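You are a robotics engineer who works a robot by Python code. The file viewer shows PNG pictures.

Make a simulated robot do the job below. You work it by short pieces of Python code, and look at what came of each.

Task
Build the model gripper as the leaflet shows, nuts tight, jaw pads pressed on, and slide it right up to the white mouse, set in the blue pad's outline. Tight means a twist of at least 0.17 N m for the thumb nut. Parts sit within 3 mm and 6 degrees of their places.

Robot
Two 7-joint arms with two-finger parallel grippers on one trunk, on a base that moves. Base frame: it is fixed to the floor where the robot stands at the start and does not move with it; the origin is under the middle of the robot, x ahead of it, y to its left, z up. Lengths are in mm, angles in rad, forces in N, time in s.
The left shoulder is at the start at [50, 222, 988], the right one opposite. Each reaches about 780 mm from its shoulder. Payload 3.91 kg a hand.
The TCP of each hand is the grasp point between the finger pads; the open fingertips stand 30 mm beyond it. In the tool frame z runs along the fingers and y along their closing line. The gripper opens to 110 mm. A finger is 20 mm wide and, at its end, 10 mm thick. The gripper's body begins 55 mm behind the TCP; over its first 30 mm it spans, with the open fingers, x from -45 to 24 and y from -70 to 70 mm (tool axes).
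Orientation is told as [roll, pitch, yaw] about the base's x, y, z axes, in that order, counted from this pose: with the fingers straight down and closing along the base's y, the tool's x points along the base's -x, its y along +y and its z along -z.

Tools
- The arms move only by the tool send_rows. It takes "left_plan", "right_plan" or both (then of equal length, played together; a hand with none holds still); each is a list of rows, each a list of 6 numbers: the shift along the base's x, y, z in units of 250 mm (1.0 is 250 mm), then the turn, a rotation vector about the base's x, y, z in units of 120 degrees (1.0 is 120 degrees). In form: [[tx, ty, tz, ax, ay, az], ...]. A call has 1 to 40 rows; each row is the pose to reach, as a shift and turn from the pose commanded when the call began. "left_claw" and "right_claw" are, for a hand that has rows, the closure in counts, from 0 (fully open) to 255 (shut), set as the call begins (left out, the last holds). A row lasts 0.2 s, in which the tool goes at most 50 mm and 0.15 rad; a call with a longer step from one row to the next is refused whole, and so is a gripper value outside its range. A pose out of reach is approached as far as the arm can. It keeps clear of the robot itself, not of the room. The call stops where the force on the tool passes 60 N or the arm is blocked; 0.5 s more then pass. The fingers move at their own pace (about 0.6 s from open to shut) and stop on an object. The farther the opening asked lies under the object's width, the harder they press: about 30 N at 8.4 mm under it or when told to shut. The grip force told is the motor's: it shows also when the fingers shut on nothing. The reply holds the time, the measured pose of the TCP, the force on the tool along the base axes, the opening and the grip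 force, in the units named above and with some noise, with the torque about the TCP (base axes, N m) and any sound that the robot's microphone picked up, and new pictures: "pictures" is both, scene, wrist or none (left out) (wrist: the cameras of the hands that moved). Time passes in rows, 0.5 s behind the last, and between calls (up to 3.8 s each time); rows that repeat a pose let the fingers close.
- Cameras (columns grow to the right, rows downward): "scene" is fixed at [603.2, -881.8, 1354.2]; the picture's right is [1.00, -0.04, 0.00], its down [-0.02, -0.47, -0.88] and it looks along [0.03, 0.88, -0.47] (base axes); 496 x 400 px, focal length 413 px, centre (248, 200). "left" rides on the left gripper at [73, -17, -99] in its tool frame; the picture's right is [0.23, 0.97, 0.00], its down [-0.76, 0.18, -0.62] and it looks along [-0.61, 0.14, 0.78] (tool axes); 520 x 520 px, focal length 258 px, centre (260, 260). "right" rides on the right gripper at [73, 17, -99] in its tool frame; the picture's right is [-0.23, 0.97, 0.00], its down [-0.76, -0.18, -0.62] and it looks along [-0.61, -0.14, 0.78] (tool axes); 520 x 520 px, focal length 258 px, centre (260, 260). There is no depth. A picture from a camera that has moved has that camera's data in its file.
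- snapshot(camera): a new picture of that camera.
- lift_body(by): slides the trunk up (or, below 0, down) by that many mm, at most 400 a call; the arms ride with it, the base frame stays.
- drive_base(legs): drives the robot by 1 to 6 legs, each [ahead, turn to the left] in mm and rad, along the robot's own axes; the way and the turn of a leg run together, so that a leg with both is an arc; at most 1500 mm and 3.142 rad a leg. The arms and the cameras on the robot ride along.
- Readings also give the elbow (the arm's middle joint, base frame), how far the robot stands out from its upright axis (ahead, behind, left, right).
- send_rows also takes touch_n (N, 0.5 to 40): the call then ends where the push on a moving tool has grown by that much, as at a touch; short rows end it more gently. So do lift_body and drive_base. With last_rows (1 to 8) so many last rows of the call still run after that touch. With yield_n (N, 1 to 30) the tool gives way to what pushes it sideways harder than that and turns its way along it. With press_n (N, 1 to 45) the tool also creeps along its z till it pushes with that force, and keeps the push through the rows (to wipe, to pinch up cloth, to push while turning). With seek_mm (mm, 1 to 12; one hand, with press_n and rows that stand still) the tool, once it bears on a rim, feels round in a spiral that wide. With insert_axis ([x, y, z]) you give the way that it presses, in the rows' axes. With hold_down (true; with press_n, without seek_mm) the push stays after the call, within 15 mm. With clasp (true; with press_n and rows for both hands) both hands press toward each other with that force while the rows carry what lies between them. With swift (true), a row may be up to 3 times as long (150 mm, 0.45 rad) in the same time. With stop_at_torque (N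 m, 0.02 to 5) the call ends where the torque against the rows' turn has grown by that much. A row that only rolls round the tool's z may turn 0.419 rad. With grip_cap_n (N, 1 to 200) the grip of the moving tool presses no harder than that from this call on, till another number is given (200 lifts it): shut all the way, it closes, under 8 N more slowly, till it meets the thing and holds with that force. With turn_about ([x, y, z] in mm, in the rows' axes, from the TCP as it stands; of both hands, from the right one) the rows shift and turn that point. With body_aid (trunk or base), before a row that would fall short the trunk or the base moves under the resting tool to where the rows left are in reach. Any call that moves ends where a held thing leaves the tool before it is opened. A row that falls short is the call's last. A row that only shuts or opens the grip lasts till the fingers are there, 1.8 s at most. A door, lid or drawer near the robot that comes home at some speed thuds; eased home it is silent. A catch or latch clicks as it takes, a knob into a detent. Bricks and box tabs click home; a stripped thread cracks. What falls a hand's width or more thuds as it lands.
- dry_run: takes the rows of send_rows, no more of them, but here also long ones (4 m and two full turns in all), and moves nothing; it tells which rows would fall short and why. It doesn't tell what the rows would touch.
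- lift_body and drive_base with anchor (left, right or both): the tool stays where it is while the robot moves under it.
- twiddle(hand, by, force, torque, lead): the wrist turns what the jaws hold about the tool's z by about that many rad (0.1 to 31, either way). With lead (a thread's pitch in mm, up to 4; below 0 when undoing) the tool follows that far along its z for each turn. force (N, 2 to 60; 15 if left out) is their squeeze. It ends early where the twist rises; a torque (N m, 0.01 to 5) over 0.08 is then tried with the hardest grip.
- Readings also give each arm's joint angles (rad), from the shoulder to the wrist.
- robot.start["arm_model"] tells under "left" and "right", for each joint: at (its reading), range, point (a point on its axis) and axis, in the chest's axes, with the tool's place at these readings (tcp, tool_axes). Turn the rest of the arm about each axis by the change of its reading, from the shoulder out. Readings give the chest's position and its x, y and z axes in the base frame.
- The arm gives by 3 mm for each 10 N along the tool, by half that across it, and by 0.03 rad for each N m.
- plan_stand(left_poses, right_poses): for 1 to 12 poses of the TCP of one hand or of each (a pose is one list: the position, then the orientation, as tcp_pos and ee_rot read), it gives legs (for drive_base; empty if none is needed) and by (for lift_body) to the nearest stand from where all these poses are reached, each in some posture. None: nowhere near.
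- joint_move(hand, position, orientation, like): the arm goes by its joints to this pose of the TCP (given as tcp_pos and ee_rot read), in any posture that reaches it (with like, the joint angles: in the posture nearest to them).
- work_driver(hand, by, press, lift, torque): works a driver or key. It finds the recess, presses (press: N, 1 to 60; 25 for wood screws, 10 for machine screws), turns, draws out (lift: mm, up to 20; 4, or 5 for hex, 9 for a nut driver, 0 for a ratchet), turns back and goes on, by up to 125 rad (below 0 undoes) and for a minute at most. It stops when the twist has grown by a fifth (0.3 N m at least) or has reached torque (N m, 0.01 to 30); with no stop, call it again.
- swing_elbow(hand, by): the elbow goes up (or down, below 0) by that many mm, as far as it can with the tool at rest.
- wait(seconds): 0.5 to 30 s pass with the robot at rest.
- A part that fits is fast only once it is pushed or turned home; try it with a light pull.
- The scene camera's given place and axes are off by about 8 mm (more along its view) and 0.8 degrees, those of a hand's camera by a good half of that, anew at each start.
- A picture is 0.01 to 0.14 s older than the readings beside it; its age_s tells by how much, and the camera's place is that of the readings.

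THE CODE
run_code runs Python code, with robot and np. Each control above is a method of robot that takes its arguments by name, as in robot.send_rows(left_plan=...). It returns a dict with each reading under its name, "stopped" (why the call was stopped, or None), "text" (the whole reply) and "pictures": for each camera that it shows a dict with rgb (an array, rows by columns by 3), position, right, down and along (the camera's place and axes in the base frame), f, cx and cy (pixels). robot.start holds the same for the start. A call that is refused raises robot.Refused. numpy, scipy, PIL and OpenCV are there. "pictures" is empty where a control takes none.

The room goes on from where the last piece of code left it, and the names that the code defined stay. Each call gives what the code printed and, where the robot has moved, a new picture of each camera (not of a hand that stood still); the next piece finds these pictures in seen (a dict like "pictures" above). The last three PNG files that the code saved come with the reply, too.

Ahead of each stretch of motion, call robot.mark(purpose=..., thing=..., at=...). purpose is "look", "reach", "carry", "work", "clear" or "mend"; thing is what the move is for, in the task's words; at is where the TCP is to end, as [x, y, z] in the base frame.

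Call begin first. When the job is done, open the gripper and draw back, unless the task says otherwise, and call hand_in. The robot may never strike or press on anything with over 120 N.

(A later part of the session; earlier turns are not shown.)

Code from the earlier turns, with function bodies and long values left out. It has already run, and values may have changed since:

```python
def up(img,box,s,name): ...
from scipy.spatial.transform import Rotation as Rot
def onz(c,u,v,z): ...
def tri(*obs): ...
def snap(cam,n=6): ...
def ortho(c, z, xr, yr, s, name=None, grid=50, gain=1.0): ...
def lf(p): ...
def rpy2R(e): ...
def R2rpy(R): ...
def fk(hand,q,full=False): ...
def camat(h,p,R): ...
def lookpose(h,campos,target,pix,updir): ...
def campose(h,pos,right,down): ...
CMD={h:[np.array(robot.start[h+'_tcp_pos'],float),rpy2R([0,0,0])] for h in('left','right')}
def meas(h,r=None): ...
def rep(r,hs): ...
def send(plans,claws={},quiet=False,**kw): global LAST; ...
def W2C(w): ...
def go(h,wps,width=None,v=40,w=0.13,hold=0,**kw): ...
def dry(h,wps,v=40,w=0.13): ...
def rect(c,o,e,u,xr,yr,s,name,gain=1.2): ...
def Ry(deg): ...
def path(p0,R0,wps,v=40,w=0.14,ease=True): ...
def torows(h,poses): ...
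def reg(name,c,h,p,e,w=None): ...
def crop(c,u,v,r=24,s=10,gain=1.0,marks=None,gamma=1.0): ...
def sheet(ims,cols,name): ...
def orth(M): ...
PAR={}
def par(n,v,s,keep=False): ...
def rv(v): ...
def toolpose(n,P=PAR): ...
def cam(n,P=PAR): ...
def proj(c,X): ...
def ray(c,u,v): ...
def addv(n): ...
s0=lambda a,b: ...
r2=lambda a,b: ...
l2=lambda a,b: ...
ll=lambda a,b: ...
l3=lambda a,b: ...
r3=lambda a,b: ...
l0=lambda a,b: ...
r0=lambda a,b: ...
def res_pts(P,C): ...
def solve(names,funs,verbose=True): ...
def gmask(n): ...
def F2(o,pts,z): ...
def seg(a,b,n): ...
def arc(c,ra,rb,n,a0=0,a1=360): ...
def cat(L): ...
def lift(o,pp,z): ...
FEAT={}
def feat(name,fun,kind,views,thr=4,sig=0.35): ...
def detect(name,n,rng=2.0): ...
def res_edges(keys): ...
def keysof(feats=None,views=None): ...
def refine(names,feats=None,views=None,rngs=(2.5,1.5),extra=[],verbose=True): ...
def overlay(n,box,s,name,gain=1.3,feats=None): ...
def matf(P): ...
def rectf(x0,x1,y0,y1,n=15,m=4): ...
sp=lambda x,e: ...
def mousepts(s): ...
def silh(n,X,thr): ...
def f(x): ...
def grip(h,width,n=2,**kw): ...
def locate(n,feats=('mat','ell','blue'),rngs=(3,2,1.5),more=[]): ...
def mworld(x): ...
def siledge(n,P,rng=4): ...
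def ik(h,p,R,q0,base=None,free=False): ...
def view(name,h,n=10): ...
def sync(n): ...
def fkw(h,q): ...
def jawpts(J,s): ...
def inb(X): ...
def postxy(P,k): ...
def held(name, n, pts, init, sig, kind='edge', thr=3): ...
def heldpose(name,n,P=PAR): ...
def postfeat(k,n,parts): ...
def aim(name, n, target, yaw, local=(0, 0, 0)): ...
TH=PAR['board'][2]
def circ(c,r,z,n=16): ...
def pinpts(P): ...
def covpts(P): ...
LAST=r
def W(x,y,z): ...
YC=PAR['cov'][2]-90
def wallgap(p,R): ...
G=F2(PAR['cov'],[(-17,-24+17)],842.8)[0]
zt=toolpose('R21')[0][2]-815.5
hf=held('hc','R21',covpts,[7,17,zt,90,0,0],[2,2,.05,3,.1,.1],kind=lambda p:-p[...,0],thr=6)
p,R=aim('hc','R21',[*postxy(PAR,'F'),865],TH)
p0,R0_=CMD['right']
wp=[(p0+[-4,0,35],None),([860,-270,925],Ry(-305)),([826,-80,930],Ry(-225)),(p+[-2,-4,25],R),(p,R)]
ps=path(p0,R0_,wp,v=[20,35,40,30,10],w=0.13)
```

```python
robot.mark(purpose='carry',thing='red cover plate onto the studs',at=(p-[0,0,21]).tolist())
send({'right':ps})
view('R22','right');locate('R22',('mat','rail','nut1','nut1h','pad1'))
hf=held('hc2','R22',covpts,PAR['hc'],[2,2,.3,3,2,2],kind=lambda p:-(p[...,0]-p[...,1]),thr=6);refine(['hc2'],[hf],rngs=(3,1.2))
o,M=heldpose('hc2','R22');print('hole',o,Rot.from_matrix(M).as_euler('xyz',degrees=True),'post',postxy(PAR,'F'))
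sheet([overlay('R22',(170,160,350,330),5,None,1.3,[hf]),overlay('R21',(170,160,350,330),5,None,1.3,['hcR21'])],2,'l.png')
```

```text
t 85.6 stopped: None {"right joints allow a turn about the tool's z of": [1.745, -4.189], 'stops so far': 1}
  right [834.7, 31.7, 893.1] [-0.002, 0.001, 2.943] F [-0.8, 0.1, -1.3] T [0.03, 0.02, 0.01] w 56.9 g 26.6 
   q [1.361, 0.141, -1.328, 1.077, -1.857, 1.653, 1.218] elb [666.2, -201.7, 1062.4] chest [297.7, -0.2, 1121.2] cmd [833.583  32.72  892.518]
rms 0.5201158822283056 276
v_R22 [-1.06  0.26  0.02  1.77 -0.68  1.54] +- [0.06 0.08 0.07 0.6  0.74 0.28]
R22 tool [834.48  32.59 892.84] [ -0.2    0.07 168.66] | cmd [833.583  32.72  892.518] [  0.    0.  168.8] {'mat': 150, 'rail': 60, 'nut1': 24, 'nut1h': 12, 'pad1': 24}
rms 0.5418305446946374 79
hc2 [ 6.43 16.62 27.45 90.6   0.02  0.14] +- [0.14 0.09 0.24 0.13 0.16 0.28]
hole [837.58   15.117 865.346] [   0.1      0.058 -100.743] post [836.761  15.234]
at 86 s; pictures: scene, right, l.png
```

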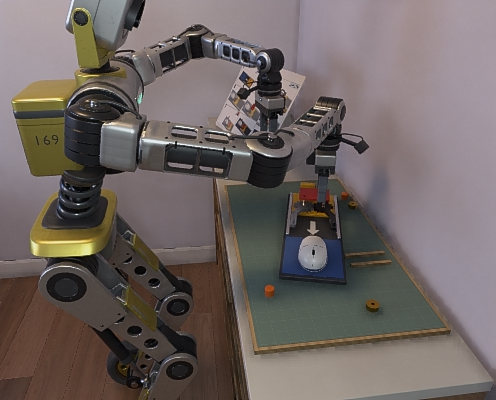

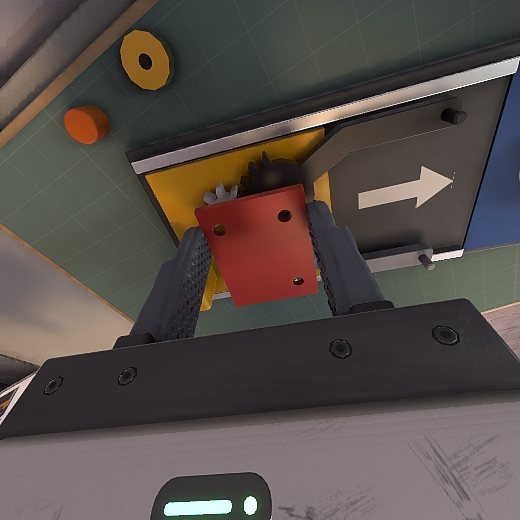

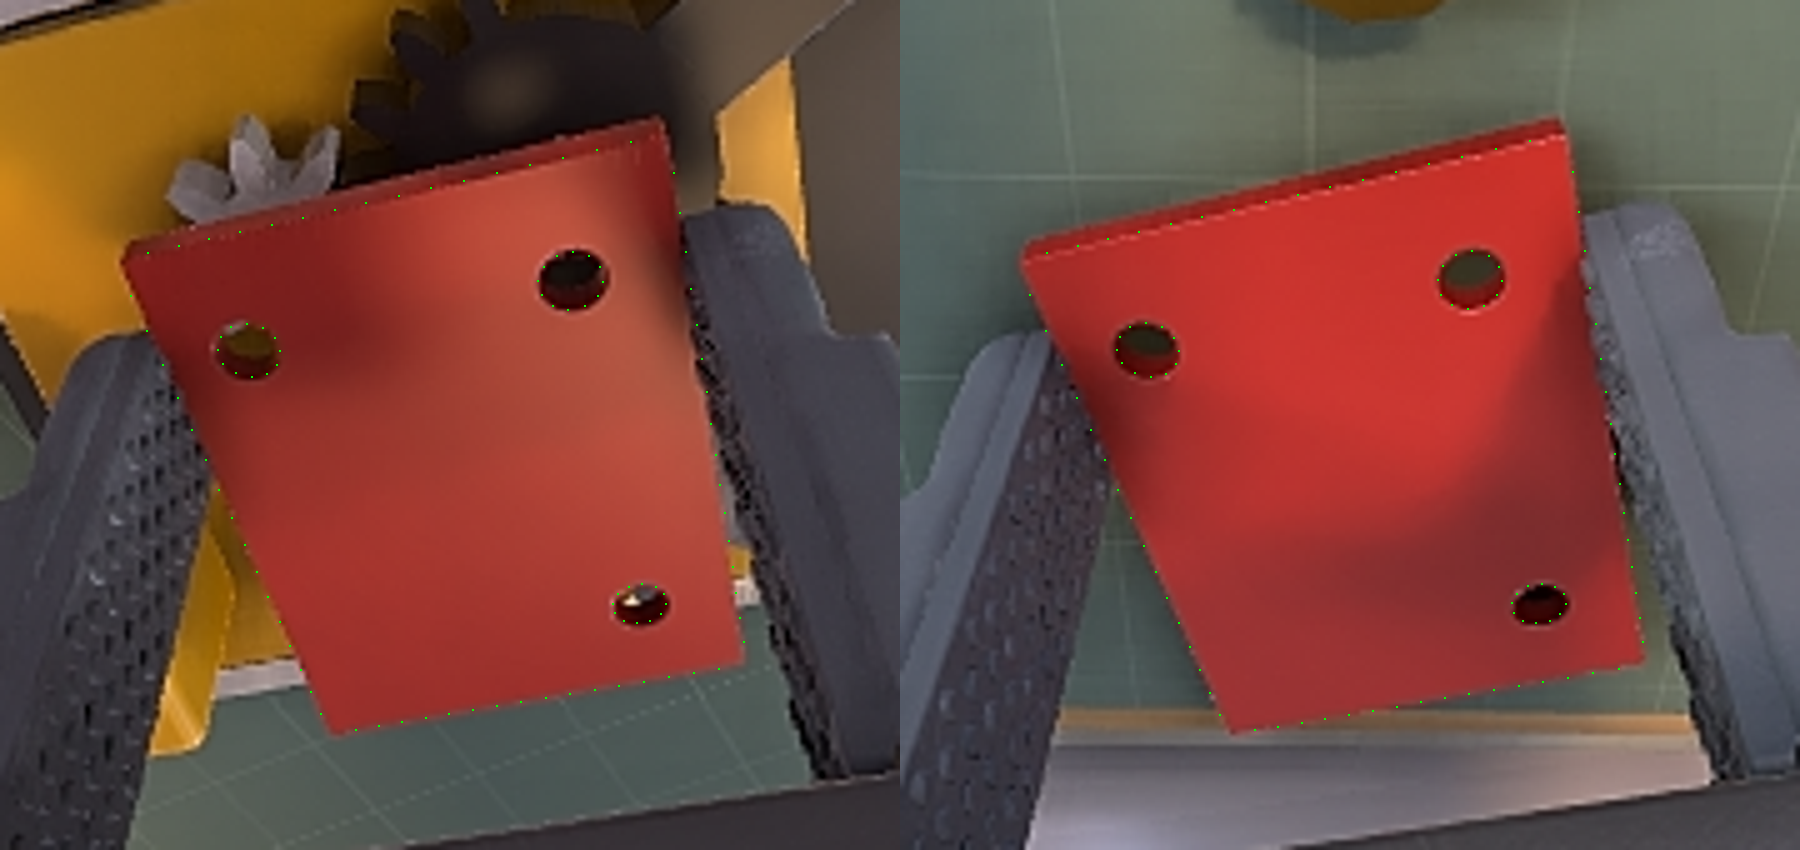

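```python
p,R=CMD['right'];p=p+[-.7,.1,0];p[2]=871.5;R=rv([0,0,0.002])@R
go('right',[(p+[0,0,18],R),(p,R)],v=[2.5,3],touch_n=5)
view('R23','right');locate('R23',('mat','rail','nut1','nut1h','pad1'))
hf=held('hc3','R23',covpts,PAR['hc2'],[2,2,.5,3,3,3],kind=lambda p:-(p[...,0]-p[...,1]),thr=6);refine(['hc3'],[hf],rngs=(3,1.2))
o,M=heldpose('hc3','R23');print('hole',o,Rot.from_matrix(M).as_euler('xyz',degrees=True),'post',postxy(PAR,'F'))
sheet([overlay('R23',(170,160,350,330),6,None,1.3,[hf])],1,'m.png')
```

```text
t 87.7 stopped: None {"right joints allow a turn about the tool's z of": [2.094, -4.189], 'stops so far': 1}
  right [833.2, 33.8, 872.3] [-0.002, 0.003, 2.943] F [-1.6, -0.3, 1.7] T [-0.08, -0.02, -0.04] w 56.9 g 26.4 
   q [1.328, 0.141, -1.346, 1.072, -1.874, 1.618, 1.216] elb [663.4, -201.4, 1057.8] chest [297.5, -0.2, 1121.2] cmd [832.883  32.82  871.5  ]
rms 0.5143865194175933 254
v_R23 [-0.57 -1.31 -0.32  0.88 -0.3  -0.03] +- [0.05 0.06 0.06 0.58 0.73 0.3 ]
R23 tool [833.16  32.2  872.44] [ -0.16   0.18 168.6 ] | cmd [832.883  32.82  871.5  ] [  0.     0.   168.92] {'mat': 116, 'rail': 72, 'nut1': 24, 'nut1h': 12, 'pad1': 24}
rms 0.504728628990147 71
hc3 [ 6.42 16.6  27.63 90.65 -0.12  0.11] +- [0.18 0.1  0.34 0.13 0.2  0.3 ]
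hole [836.28   14.719 844.775] [   0.063    0.052 -100.75 ] post [836.761  15.234]
at 88 s; pictures: scene, right, m.png
```

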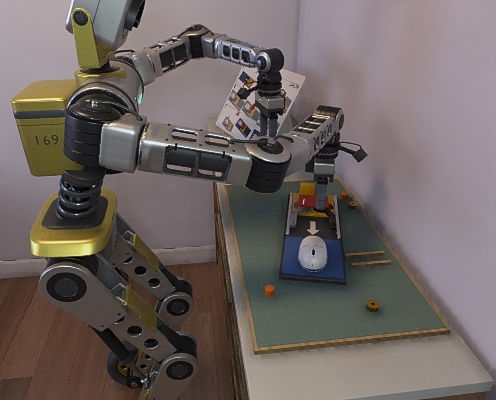

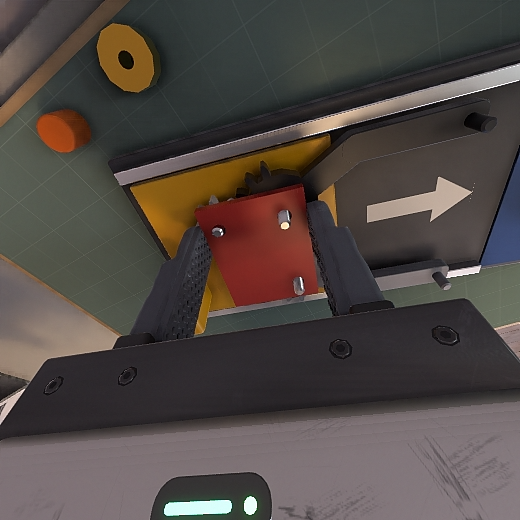

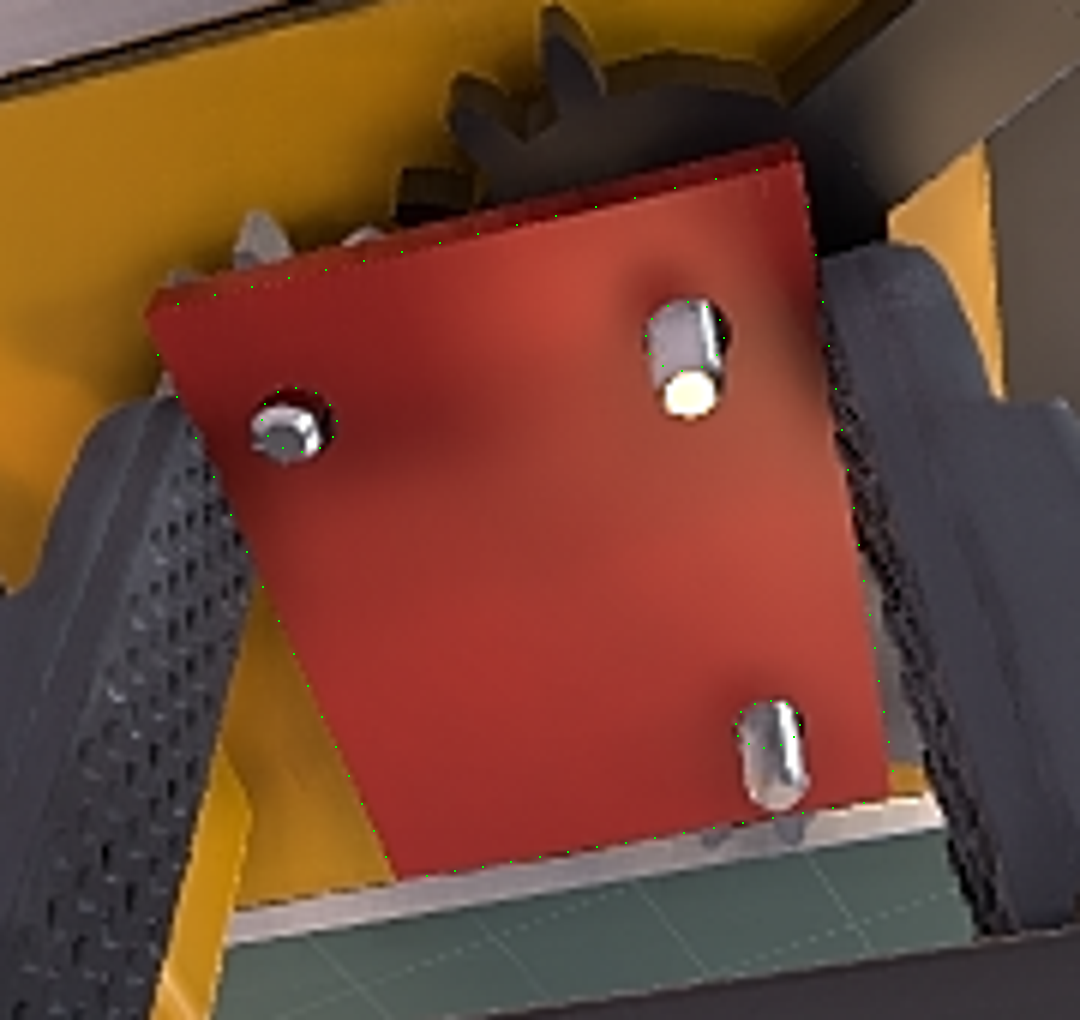

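```python
def nutpts(P,hole=True):
    r=P['nutS'][0];L=[]
    for k in range(12):
        a,b=np.radians([30*k,30*k+30]);L.append(seg(r*np.array([np.cos(a),np.sin(a)]),r*np.array([np.cos(b),np.sin(b)]),4))
    return cat(L+[arc((0,0),P['nutS'][1],P['nutS'][1],12)[::-1]])
par('nutS',[12,3.1],.5);par('n2',[860.8,-324.7,0,824.4],np.array([2,2,10,1]));par('n1',[925.4,52.3,0,824.4],np.array([2,2,10,1]))
feat('n2',lambda P:lift(P['n2'],nutpts(P),P['n2'][3]),lambda p:-p[...,0],['R3','R4','R5','R19','R20','R11'],thr=4,sig=.4)
feat('n1',lambda P:lift(P['n1'],nutpts(P),P['n1'][3]),lambda p:-p[...,0],['L7','L8','L9','R14','R15','R22','R23'],thr=4,sig=.4)
refine(['n1','n2','nutS'],['n1','n2'],rngs=(1.5,1.5,1.5,1.2,1.2,1))
robot.mark(purpose='clear',thing='red cover plate',at=[833,32,915])
p0,R0_=CMD['right']
grip('right',68,1);view('R24','right');locate('R24',('mat','rail','nut1','nut1h','pad1'))
par('cov2',[*postxy(PAR,'F'),TH,844],np.array([1,1,2,2]));feat('cov2',lambda P:lift(P['cov2'],covpts(P),P['cov2'][3]),lambda p:-(p[...,0]-p[...,1]),['R24'],thr=6,sig=.5);refine(['cov2'],['cov2'])
G=np.r_[PAR['n2'][:2],845.5];YN=PAR['n2'][2]-135
wp=[(p0+[0,0,42],None),([840,-200,925],Ry(-155)),(G+[0,0,45],Ry(YN)),(G,None)]
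ps=path(p0,R0_,wp,v=[22,42,40,18]);print(robot.dry_run(right_plan=torows('right',ps))['text'],min(wallgap(*a) for a in ps))
robot.mark(purpose='reach',thing='first thumb nut',at=G.tolist())
send({'right':ps[:3]},quiet=True);send({'right':ps[3:]},{'right':W2C(38)})
view('R25','right');locate('R25',('mat','n2'))
```

```text
rms 0.5113337938989673 757
n1 [925.42  52.32  10.   824.29] +- [0.02 0.02 0.36 0.04]
n2 [ 860.82 -324.69   -2.82  824.44] +- [0.01 0.02 0.35 0.06]
nutS [12.08  3.24] +- [0.01 0.02]
t 88.3 stopped: None {'left_mean force': [0.08, -0.22, 0.02], 'right_mean force': [-0.05, -0.18, 0.93], "right joints allow a turn about the tool's z of": [2.094, -4.189], 'stops so far': 1}
  right [833.1, 33.7, 871.8] [0.0, 0.003, 2.943] F [0.2, 0.3, 0.2] T [0.02, 0.01, -0.02] w 67.6 g 0.2 
   q [1.328, 0.14, -1.347, 1.072, -1.876, 1.616, 1.216] elb [664.2, -202.2, 1053.9] chest [297.6, -0.2, 1121.1] cmd [832.883  32.82  871.5  ]
rms 0.45432614126129156 250
v_R24 [-0.61 -0.38  0.04  1.13 -1.07  0.05] +- [0.05 0.06 0.06 0.59 0.71 0.3 ]
R24 tool [833.09  32.28 871.29] [ -0.07   0.2  168.61] | cmd [832.883  32.82  871.5  ] [  0.     0.   168.92] {'mat': 110, 'rail': 74, 'nut1': 24, 'nut1h': 12, 'pad1': 24}
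rms 0.6742727941753434 85
cov2 [ 835.72   14.89 -101.03  843.72] +- [0.12 0.07 0.11 0.17]
every row is in reach 20.893523021198337
t 92.1 stopped: None {"right joints allow a turn about the tool's z of": [3.316, -2.618], 'stops so far': 1}
  right [860.4, -324.6, 843.6] [-0.003, 0.004, -2.408] F [1.4, -0.2, -0.2] T [-0.01, 0.02, 0.03] w 38.0 g 0.0 
   q [1.23, 0.918, -1.302, 1.204, -1.756, 1.489, -0.347] elb [586.9, -415.8, 1060.1] chest [297.7, -0.2, 1121.2] cmd [ 860.819 -324.692  845.5  ]
rms 0.5341075647787747 200
v_R25 [-0.12 -0.6   0.45  0.02  1.36 -0.47] +- [0.05 0.05 0.07 1.01 0.75 0.48]
R25 tool [ 860.51 -324.59  844.84] [  -0.19    0.15 -138.  ] | cmd [ 860.819 -324.692  845.5  ] [   0.      0.   -137.82] {'mat': 134, 'n2': 60}
at 92 s; pictures: scene, right
```

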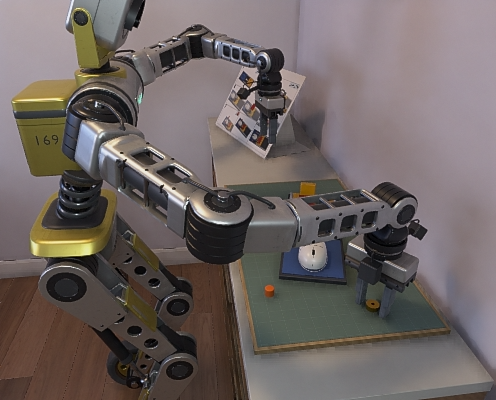

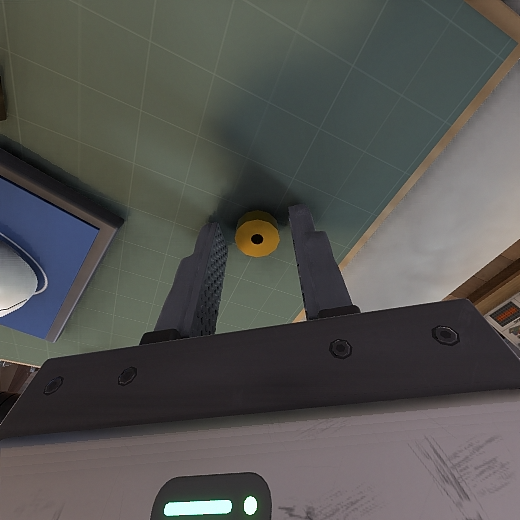

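```python
grip('right',17,2)
view('R26','right');locate('R26',('mat',))
zt=toolpose('R26')[0][2]-824.4
hf=held('hn','R26',nutpts,[0,0,zt,135,0,0],[2,2,.05,3,.1,.1],kind=lambda p:-p[...,0],thr=4);refine(['hn'],[hf],rngs=(2,1.2))
p,R=aim('hn','R26',[*postxy(PAR,'N'),872.5],None);p0,R0_=CMD['right']
wp=[(p0+[-2,8,55],None),([835,-210,930],None),(p+[2,-10,32],R),(p+[0,0,12],R),(p,R)]
ps=path(p0,R0_,wp,v=[28,42,42,14,8]);print(robot.dry_run(right_plan=torows('right',ps+[(p-[0,0,15],R)]))['text'],min(wallgap(*a) for a in ps))
robot.mark(purpose='carry',thing='first thumb nut onto the near stud',at=(p-[0,0,4]).tolist())
send({'right':ps})
view('R27','right');locate('R27',('mat','rail','n1','pad1'))
hf=held('hn2','R27',nutpts,PAR['hn'],[2,2,.05,3,.1,.1],kind=lambda p:-p[...,1],thr=4);refine(['hn2'],[hf],rngs=(2,1.2))
o,M=heldpose('hn2','R27');print('hole',o,'post',postxy(PAR,'N'))
FEAT['cov2']['views']=['R27'];refine(['cov2'],['cov2'])
sheet([overlay('R27',(130,100,400,330),5,None,1.3,[hf,'cov2','black2'])],1,'n.png')
```

```text
t 93.3 stopped: None {'left_mean force': [-0.13, -0.03, -0.15], 'right_mean force': [-0.04, -0.05, 0.05], "right joints allow a turn about the tool's z of": [3.316, -2.618], 'stops so far': 1}
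  right [859.9, -324.1, 846.2] [-0.003, 0.004, -2.408] F [-0.1, 0.8, -0.1] T [0.02, 0.0, -0.03] w 22.5 g 18.5 
   q [1.232, 0.92, -1.302, 1.206, -1.756, 1.491, -0.346] elb [587.3, -414.9, 1061.6] chest [297.7, -0.2, 1121.2] cmd [ 860.819 -324.692  845.5  ]
rms 0.5821908782981231 141
v_R26 [ 0.33  0.05 -0.87 -0.48  0.95 -0.94] +- [0.06 0.07 0.1  1.21 0.78 0.48]
R26 tool [ 860.4  -324.49  845.38] [  -0.16    0.22 -138.03] | cmd [ 860.819 -324.692  845.5  ] [   0.      0.   -137.82] {'mat': 135}
rms 0.4244808420138577 41
hn [ -0.3   -0.19  20.97 134.94  -0.02  -0.01] +- [0.07 0.09 0.05 1.79 0.1  0.1 ]
every row is in reach 31.1262057082279
t 96.6 stopped: None {"right joints allow a turn about the tool's z of": [2.618, -3.491], 'stops so far': 1}
  right [789.9, 24.5, 891.9] [-0.003, 0.004, -2.408] F [0.5, -0.7, 0.4] T [-0.02, 0.05, -0.01] w 22.5 g 18.7 
   q [1.342, 0.255, -1.36, 1.361, -1.82, 1.667, 0.457] elb [667.8, -234.4, 1056.6] chest [297.7, -0.2, 1121.2] cmd [789.835  24.144 893.474]
rms 0.5199047709648211 274
v_R27 [-0.33 -0.92  0.49  0.71 -0.5   0.21] +- [0.06 0.1  0.06 0.79 0.7  0.3 ]
R27 tool [790.7   23.95 893.28] [  -0.13    0.26 -138.  ] | cmd [789.835  24.144 893.474] [   0.      0.   -137.82] {'mat': 207, 'rail': 61}
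rms 0.467858017298146 36
hn2 [ -0.2   -0.17  20.97 134.91  -0.03  -0.02] +- [0.08 0.1  0.05 1.9  0.1  0.1 ]
hole [790.471  24.047 872.311] post [789.492  24.083]
rms 0.5542516414231383 71
cov2 [ 836.11   14.9  -100.83  843.79] +- [0.06 0.05 0.1  0.19]
at 97 s; pictures: scene, right, n.png
```

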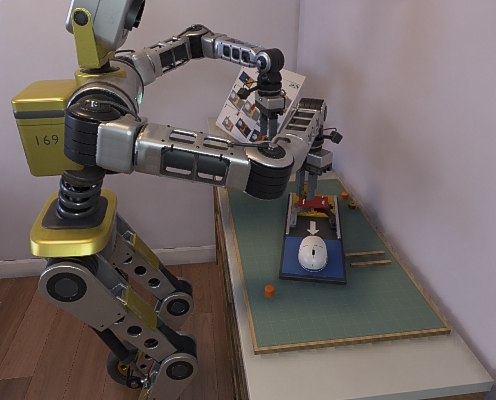

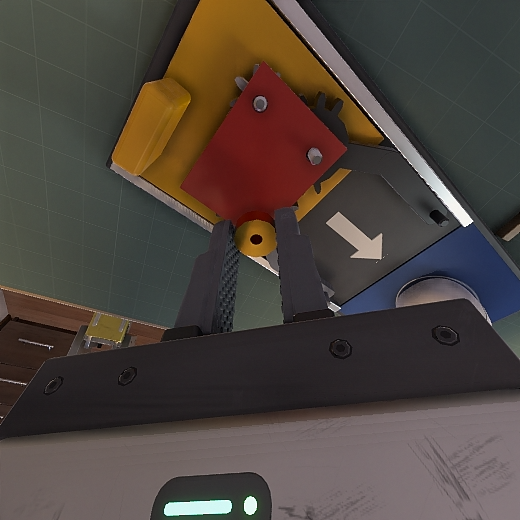

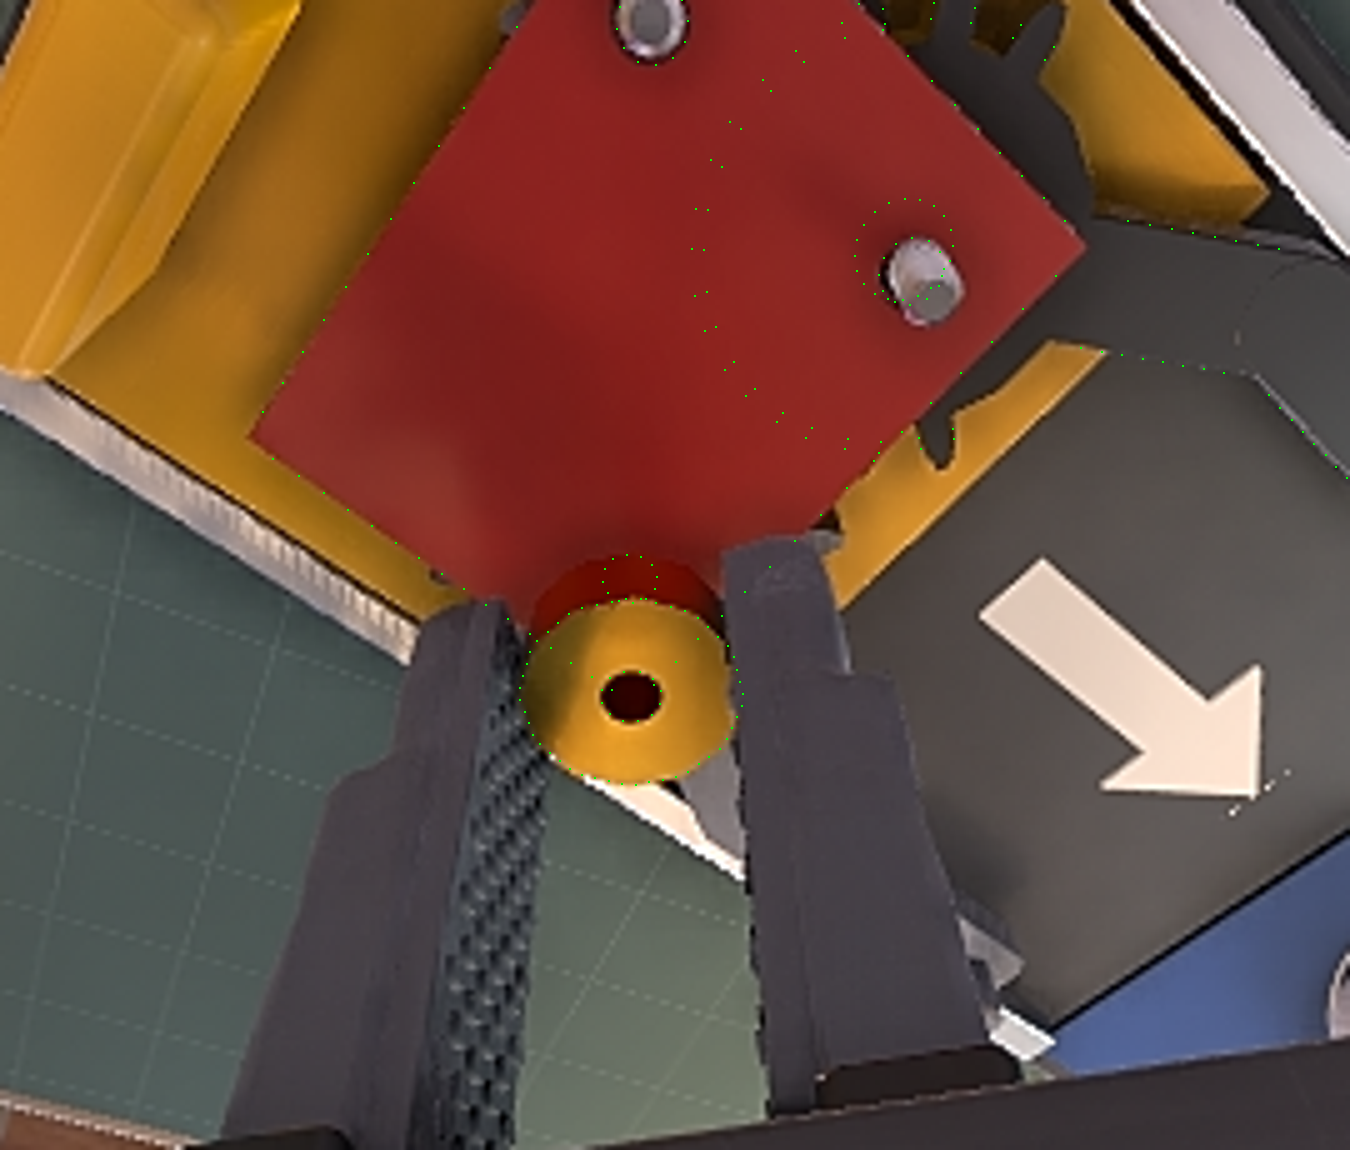

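```python
sF=onz(cam('R27'),316.6,160.2,855.3);print(sF,postxy(PAR,'F'))
d=postxy(PAR,'N')+(sF[:2]-postxy(PAR,'F'))-o[:2];print(d)
p,R=CMD['right'];p=p+[*(0.85*d),0]
go('right',[(p+[0,0,-1.5],R),(p+[0,0,-14],R)],v=[1.5,1.5],touch_n=4)
view('R28','right');locate('R28',('mat','rail','cov2'))
hf=held('hn3','R28',nutpts,PAR['hn2'],[2,2,.5,3,.1,.1],kind=lambda p:-p[...,1],thr=4);refine(['hn3'],[hf],rngs=(2,1.2))
o,M=heldpose('hn3','R28');print('hole',o,'post',postxy(PAR,'N'));print(LAST['text'][-300:])
sheet([overlay('R28',(130,100,400,330),4,None,1.3,[hf])],1,'o.png')
```

```text
[836.703  14.941 855.3  ] [836.761  15.234]
[-1.038 -0.257]
t 99.5 stopped: stopped in row 11 (right hand): the force on the tool changed by as much as was asked; the commanded pose now lies on the row's line, as far along as the tool got {"right joints allow a turn about the tool's z of": [2.793, -3.491], 'stops so far': 1, 'stopped in row 11 (right hand)': "the force on the tool changed by as much as was asked; the commanded pose now lies on the row's line, as far along as the tool got"}
  right [789.4, 24.1, 882.5] [-0.001, 0.004, -2.408] F [0.8, 0.4, 0.7] T [-0.01, -0.03, 0.03] w 22.8 g 17.5 
   q [1.325, 0.258, -1.372, 1.365, -1.833, 1.648, 0.459] elb [665.0, -236.9, 1053.9] chest [297.6, -0.2, 1121.2] cmd [789.4  24.1 882.5]
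rms 0.6164664775283746 321
v_R28 [ 0.06 -0.22 -0.41  1.69 -0.39  0.62] +- [0.04 0.05 0.06 0.63 0.59 0.27]
R28 tool [789.1   23.45 881.96] [  -0.09    0.29 -137.97] | cmd [789.4  24.1 882.5] [  -0.06    0.23 -137.97] {'mat': 185, 'rail': 62, 'cov2': 68}
rms 0.2691918215592876 39
hn3 [ -0.04  -0.3   20.85 133.41  -0.04  -0.02] +- [0.26 0.11 0.4  1.8  0.1  0.1 ]
hole [788.92   23.739 861.109] post [789.492  24.083]
346.0]
chest position: [297.6, -0.2, 1121.2]
chest axes: [[0.9927, 0.1205, 0.0], [-0.1205, 0.9927, 0.0], [0.0, 0.0, 1.0]]
stops so far: 1
stopped in row 11 (right hand): the force on the tool changed by as much as was asked; the commanded pose now lies on the row's line, as far along as the tool got
at 99 s; pictures: scene, right, o.png
```

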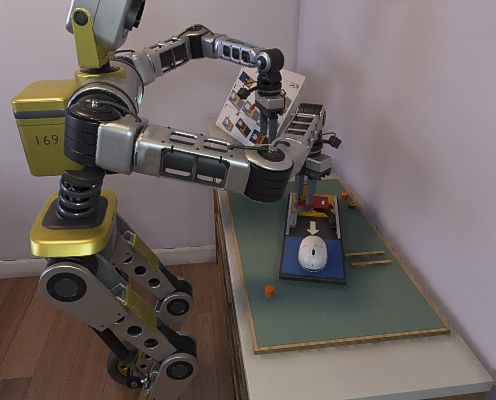

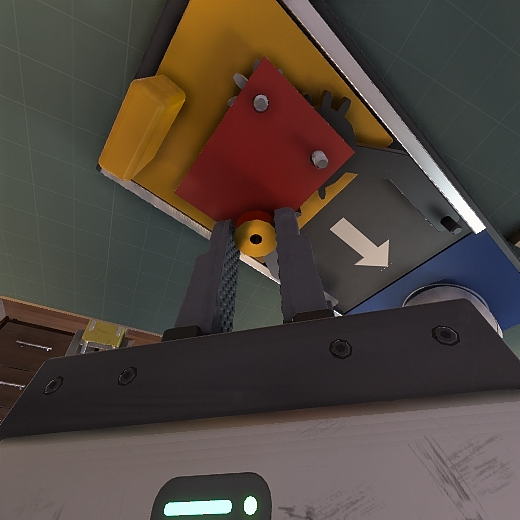

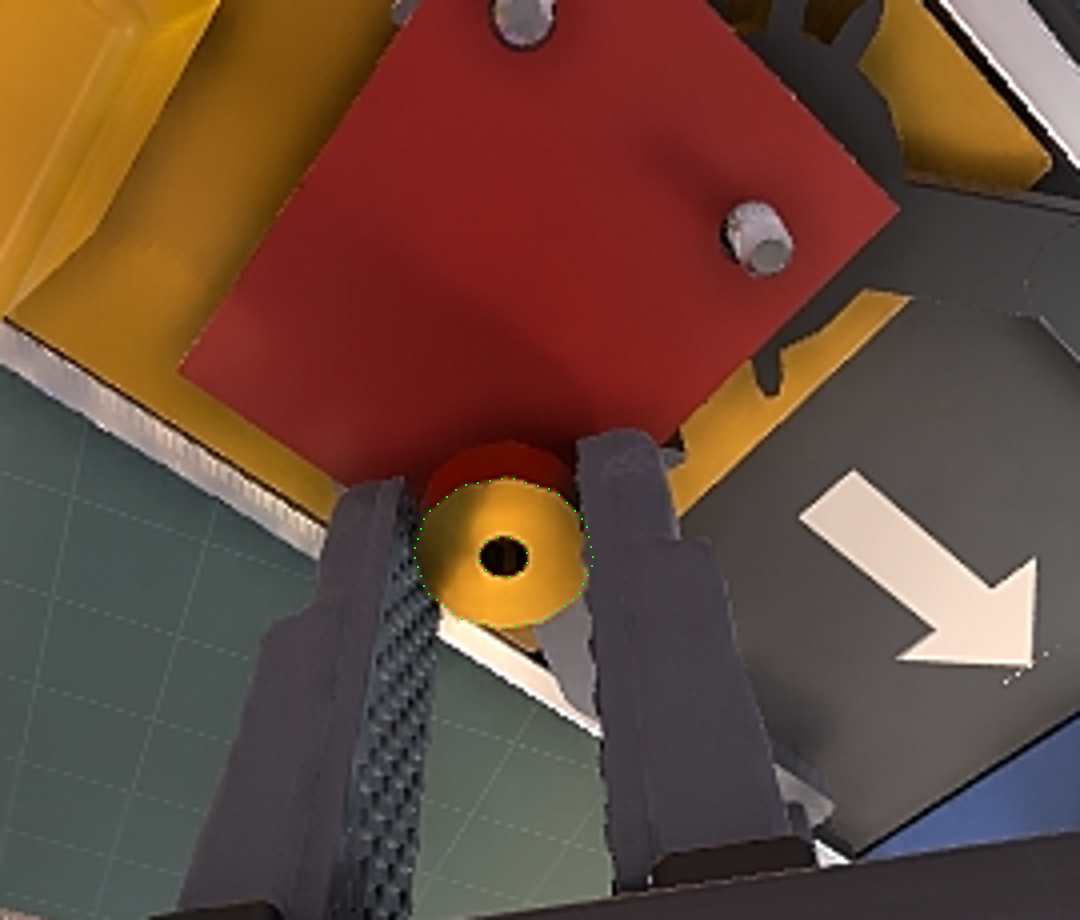

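```python
robot.mark(purpose='work',thing='first thumb nut, screw it tight',at=[789.3,23.8,878.7])
r=robot.twiddle(hand='right',by=26,force=15,torque=0.25,lead=1.0);LAST=r;print(r['text'])
CMD['right']=list(meas('right'))
view('R29','right');locate('R29',('mat',))
par('n2b',[*postxy(PAR,'N'),0,858],np.array([.3,.3,15,3]));feat('n2b',lambda P:lift(P['n2b'],nutpts(P),P['n2b'][3]),lambda p:-p[...,1],['R29'],thr=4,sig=.4);refine(['n2b'],['n2b'],rngs=(3,2,1.2))
sheet([overlay('R29',(0,0,520,350),3,None,1.3,['n2b','cov2','black2','grey2','rail'])],1,'p.png')
```

```text
time_s: 147.4
left_tcp_pos: [714.6, 254.3, 965.2]
left_ee_rot: [-0.003, 0.002, 0.265]
left_ft_force: [-0.6, 0.7, -0.4]
left_mean force: [-0.36, -0.18, -0.16]
left_ft_torque: [0.05, 0.02, 0.01]
left_width: 61.4
left_finger_force: 0.1
left_joint angles: [1.84, 0.815, -1.81, 1.796, -1.396, 1.491, -2.046]
left_elbow: [508.4, 456.4, 1174.7]
right_tcp_pos: [788.4, 23.7, 879.2]
right_ee_rot: [0.0, 0.013, -2.524]
right_ft_force: [1.2, -0.6, -0.3]
right_mean force: [-0.17, -0.17, 0.02]
right_ft_torque: [0.01, -0.03, 0.01]
right_width: 36.1
right_finger_force: 0.1
right_joint angles: [1.395, 0.271, -1.487, 1.367, -1.751, 1.562, 0.595]
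right_elbow: [667.0, -237.8, 1070.2]
trunk travel left (down, up): [-363.0, 119.0]
robot x, y, heading: [295.3, 1.7, 0.126]
stands out: [587.0, 293.0, 493.0, 345.0]
chest position: [297.6, -0.2, 1121.2]
chest axes: [[0.9927, 0.1204, 0.0], [-0.1204, 0.9927, 0.0], [0.0, 0.0, 1.0]]
stops so far: 1
fingers rolled: 18.919
strokes: 9
stopped: the twist at the wrist rose to the torque asked for
rms 0.4389292385740837 182
v_R29 [-0.09  0.22  0.1   0.82  0.6  -0.62] +- [0.08 0.11 0.08 0.91 0.73 0.35]
R29 tool [789.69  23.82 879.04] [  -0.01    0.72 -144.73] | cmd [788.4  23.7 879.2] [   0.      0.74 -144.61] {'mat': 176}
rms 0.6006232233746046 57
n2b [789.38  23.76   8.45 858.88] +- [0.19 0.08 1.18 0.31]
at 147 s; pictures: scene, right, p.png
```

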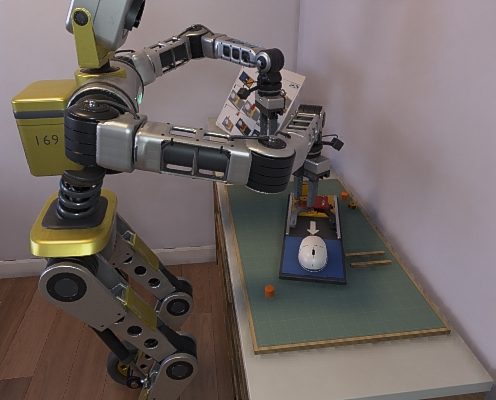

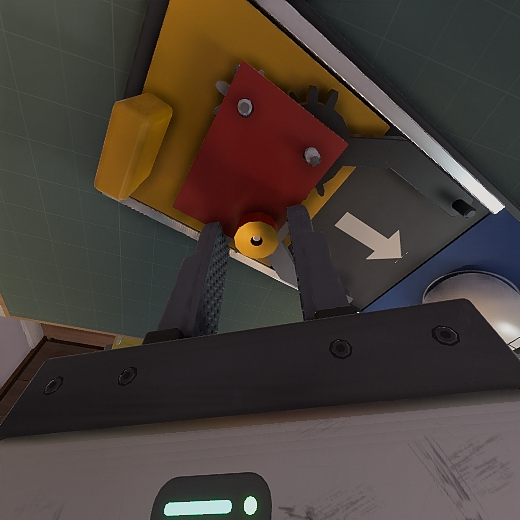

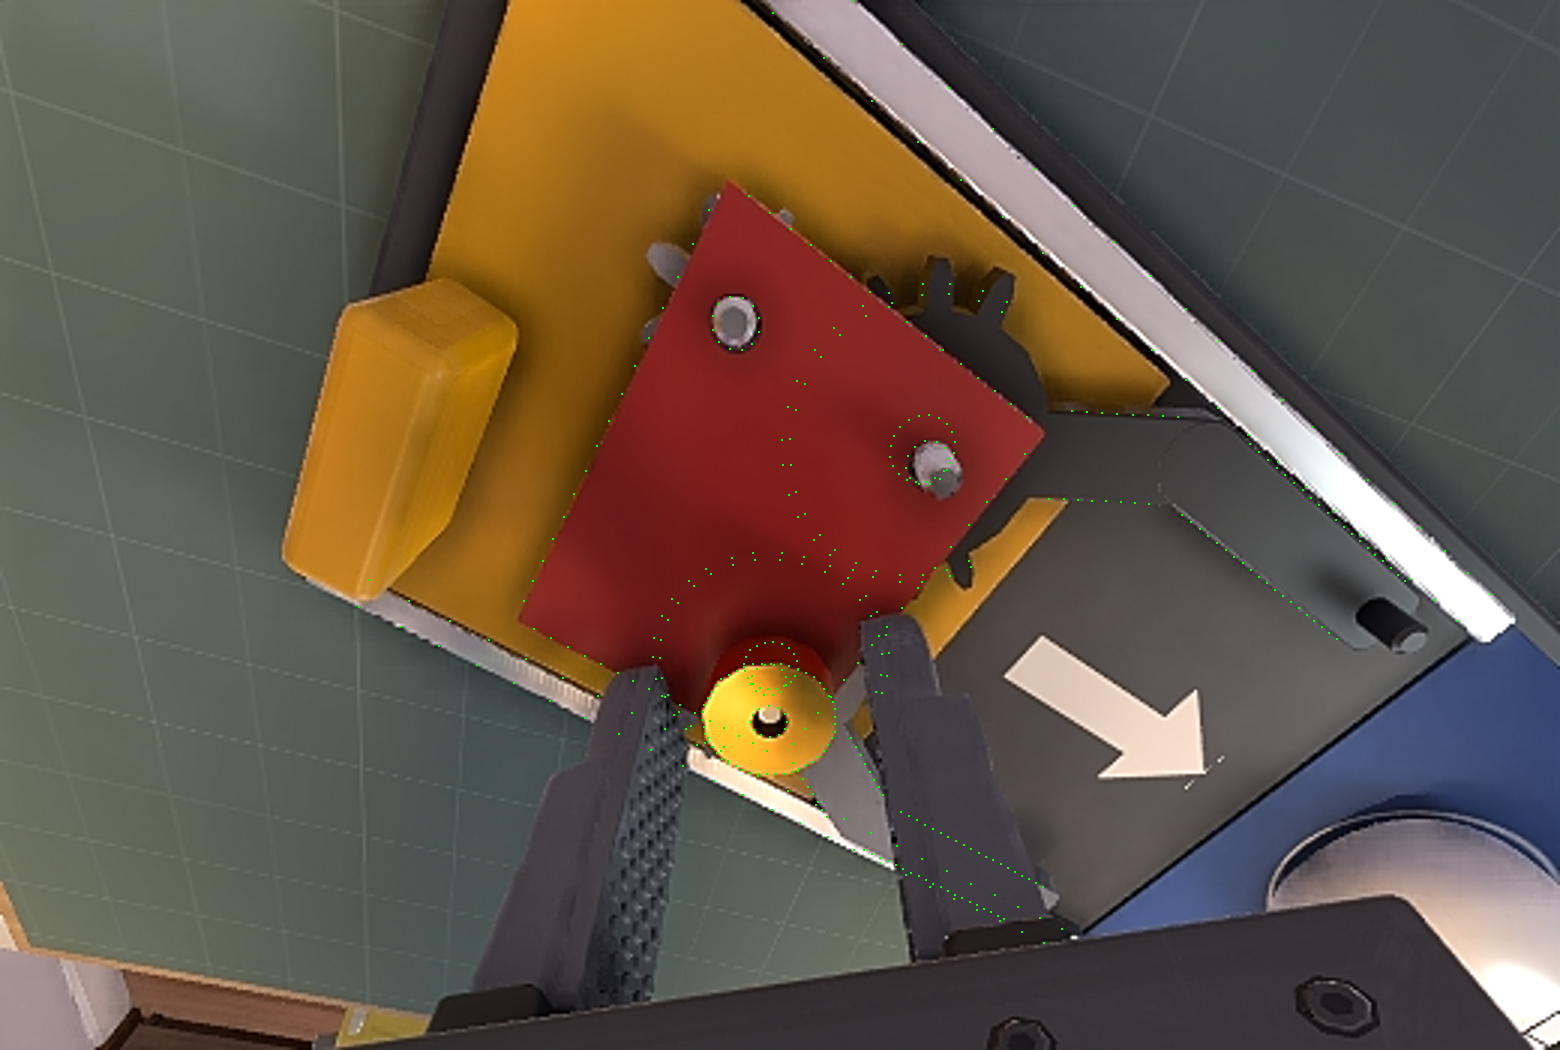

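```python
par('n1',[925.4,52.3,10,824.3],np.array([2,2,10,1]));refine(['n1'],['n1'],rngs=(1.2,1.2,1.2,1))
def tilted(c,yaw,t,zlow=812.0,xt=2):
    R=rpy2R([0,-np.radians(t),np.radians(yaw)]);z=zlow-(R@[10,0,32])[2];o=R@[xt,0,27];return np.array([c[0]-o[0],c[1]-o[1],z]),R
YN1=PAR['n1'][2]-15
for t in(16,20,24): print(t,tilted(PAR['n1'],YN1,t)[0],wallgap(*tilted(PAR['n1'],YN1,t)),wallgap(*tilted(PAR['p_pad1'],5,t)))
G,RG=tilted(PAR['n1'],YN1,22)
pl=[tuple(CMD['left'])]*5+path(*CMD['left'],[(G+[-30,15,75],RG),(G+[-2,0,35],RG)],v=[38,20])
p0,R0_=CMD['right']
G2=np.r_[PAR['p_pad2'][:2],915]
pr=path(p0,R0_,[(p0+[0,0,42],None),([735,-150,940],Ry(-120)),(G2,Ry(-100.6))],v=[22,42,35])
pr+=[pr[-1]]*(len(pl)-len(pr));print(len(pl),len(pr))
print(robot.dry_run(left_plan=torows('left',pl+[(G,RG)]),right_plan=torows('right',pr+[pr[-1]]))['text'],[round(wallgap(*a)) for a in pl],[round(np.linalg.norm(a[0]-b[0])) for a,b in zip(pl,pr)])
```

```text
rms 0.3493256457061398 422
n1 [925.42  52.31  13.32 824.28] +- [0.02 0.02 0.36 0.04]
16 [919.899  52.47  845.517] 3.6658417350315693 16.08774997180293
20 [918.064  52.523 845.49 ] 10.07784484218838 22.54390970255552
24 [916.265  52.576 845.301] 16.567833573319316 29.078592109711384
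16 16
every row is in reach [169, 169, 169, 169, 169, 161, 146, 131, 115, 99, 79, 58, 41, 30, 20, 15] [254, 250, 263, 294, 328, 349, 359, 368, 378, 392, 408, 411, 405, 405, 407, 408]
at 147 s; pictures: scene
```

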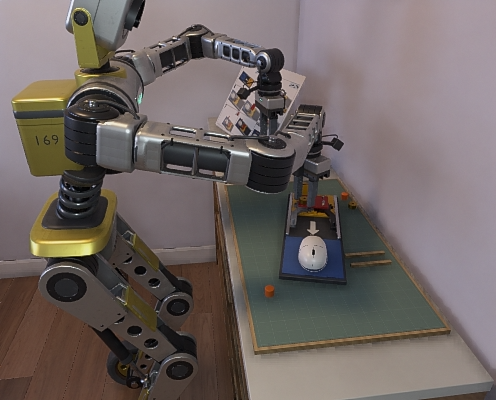

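```python
robot.mark(purpose='reach',thing='second thumb nut',at=G.tolist())
send({'left':pl,'right':pr},{'left':W2C(37)})
view('L16','left');locate('L16',('mat','rail','n1','pad1'))
view('R30','right');locate('R30',('mat','blue','pad2'))
FEAT['n2b']['views']=['R29','L16'];FEAT['cov2']['views']=['L16'];refine(['n2b','cov2'],['n2b','cov2'],rngs=(2,1.2))
print('wall',[onz(cam('L16'),u,v,797).round(1) for u,v in((260,200),)])
overlay('L16',(0,0,520,350),3,'q.png',1.3)
```

```text
t 151.3 stopped: None {"left joints allow a turn about the tool's z of": [0.524, -5.411], "right joints allow a turn about the tool's z of": [3.316, -2.443], 'stops so far': 1}
  left [914.4, 51.1, 880.9] [-0.005, -0.379, -0.03] F [0.0, -0.2, 0.0] T [0.02, -0.02, 0.02] w 37.2 g 0.0 
   q [1.538, -0.049, -1.796, 0.81, -1.705, 1.103, -2.356] elb [617.7, 229.1, 1108.9] chest [297.6, -0.2, 1121.2] cmd [915.16   52.55  880.416]
  right [676.2, -274.6, 913.1] [0.001, 0.0, -1.758] F [-0.2, -0.4, -0.3] T [-0.02, -0.01, -0.01] w 36.1 g 0.2 
   q [1.337, 1.374, -1.381, 2.176, -1.63, 1.566, -0.461] elb [485.3, -494.3, 1109.3] chest [297.6, -0.2, 1121.2] cmd [ 674.249 -274.919  915.   ]
rms 0.5491312032989317 224
v_L16 [-1.3  -0.79 -0.66  0.61  0.27  1.4 ] +- [0.07 0.07 0.07 0.71 0.98 0.61]
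L16 tool [912.59  50.75 880.16] [ -0.25 -21.73  -1.65] | cmd [915.16   52.55  880.416] [  0.   -22.    -1.68] {'mat': 104, 'rail': 31, 'n1': 59, 'pad1': 24}
rms 0.41345222513821406 239
v_R30 [-0.46  0.29  0.25  1.29 -0.22 -1.49] +- [0.12 0.12 0.12 1.05 0.96 0.46]
R30 tool [ 675.44 -274.33  913.91] [   0.02    0.05 -100.84] | cmd [ 674.249 -274.919  915.   ] [   0.     0.  -100.6] {'mat': 188, 'blue': 21, 'pad2': 24}
rms 0.43545612305819437 87
n2b [789.26  23.72  11.01 858.71] +- [0.18 0.07 1.19 0.29]
cov2 [ 836.64   14.85 -100.79  842.95] +- [0.24 0.09 0.13 0.5 ]
wall [array([965.3,  52.1, 797. ])]
at 151 s; pictures: scene, right, left, q.png
```

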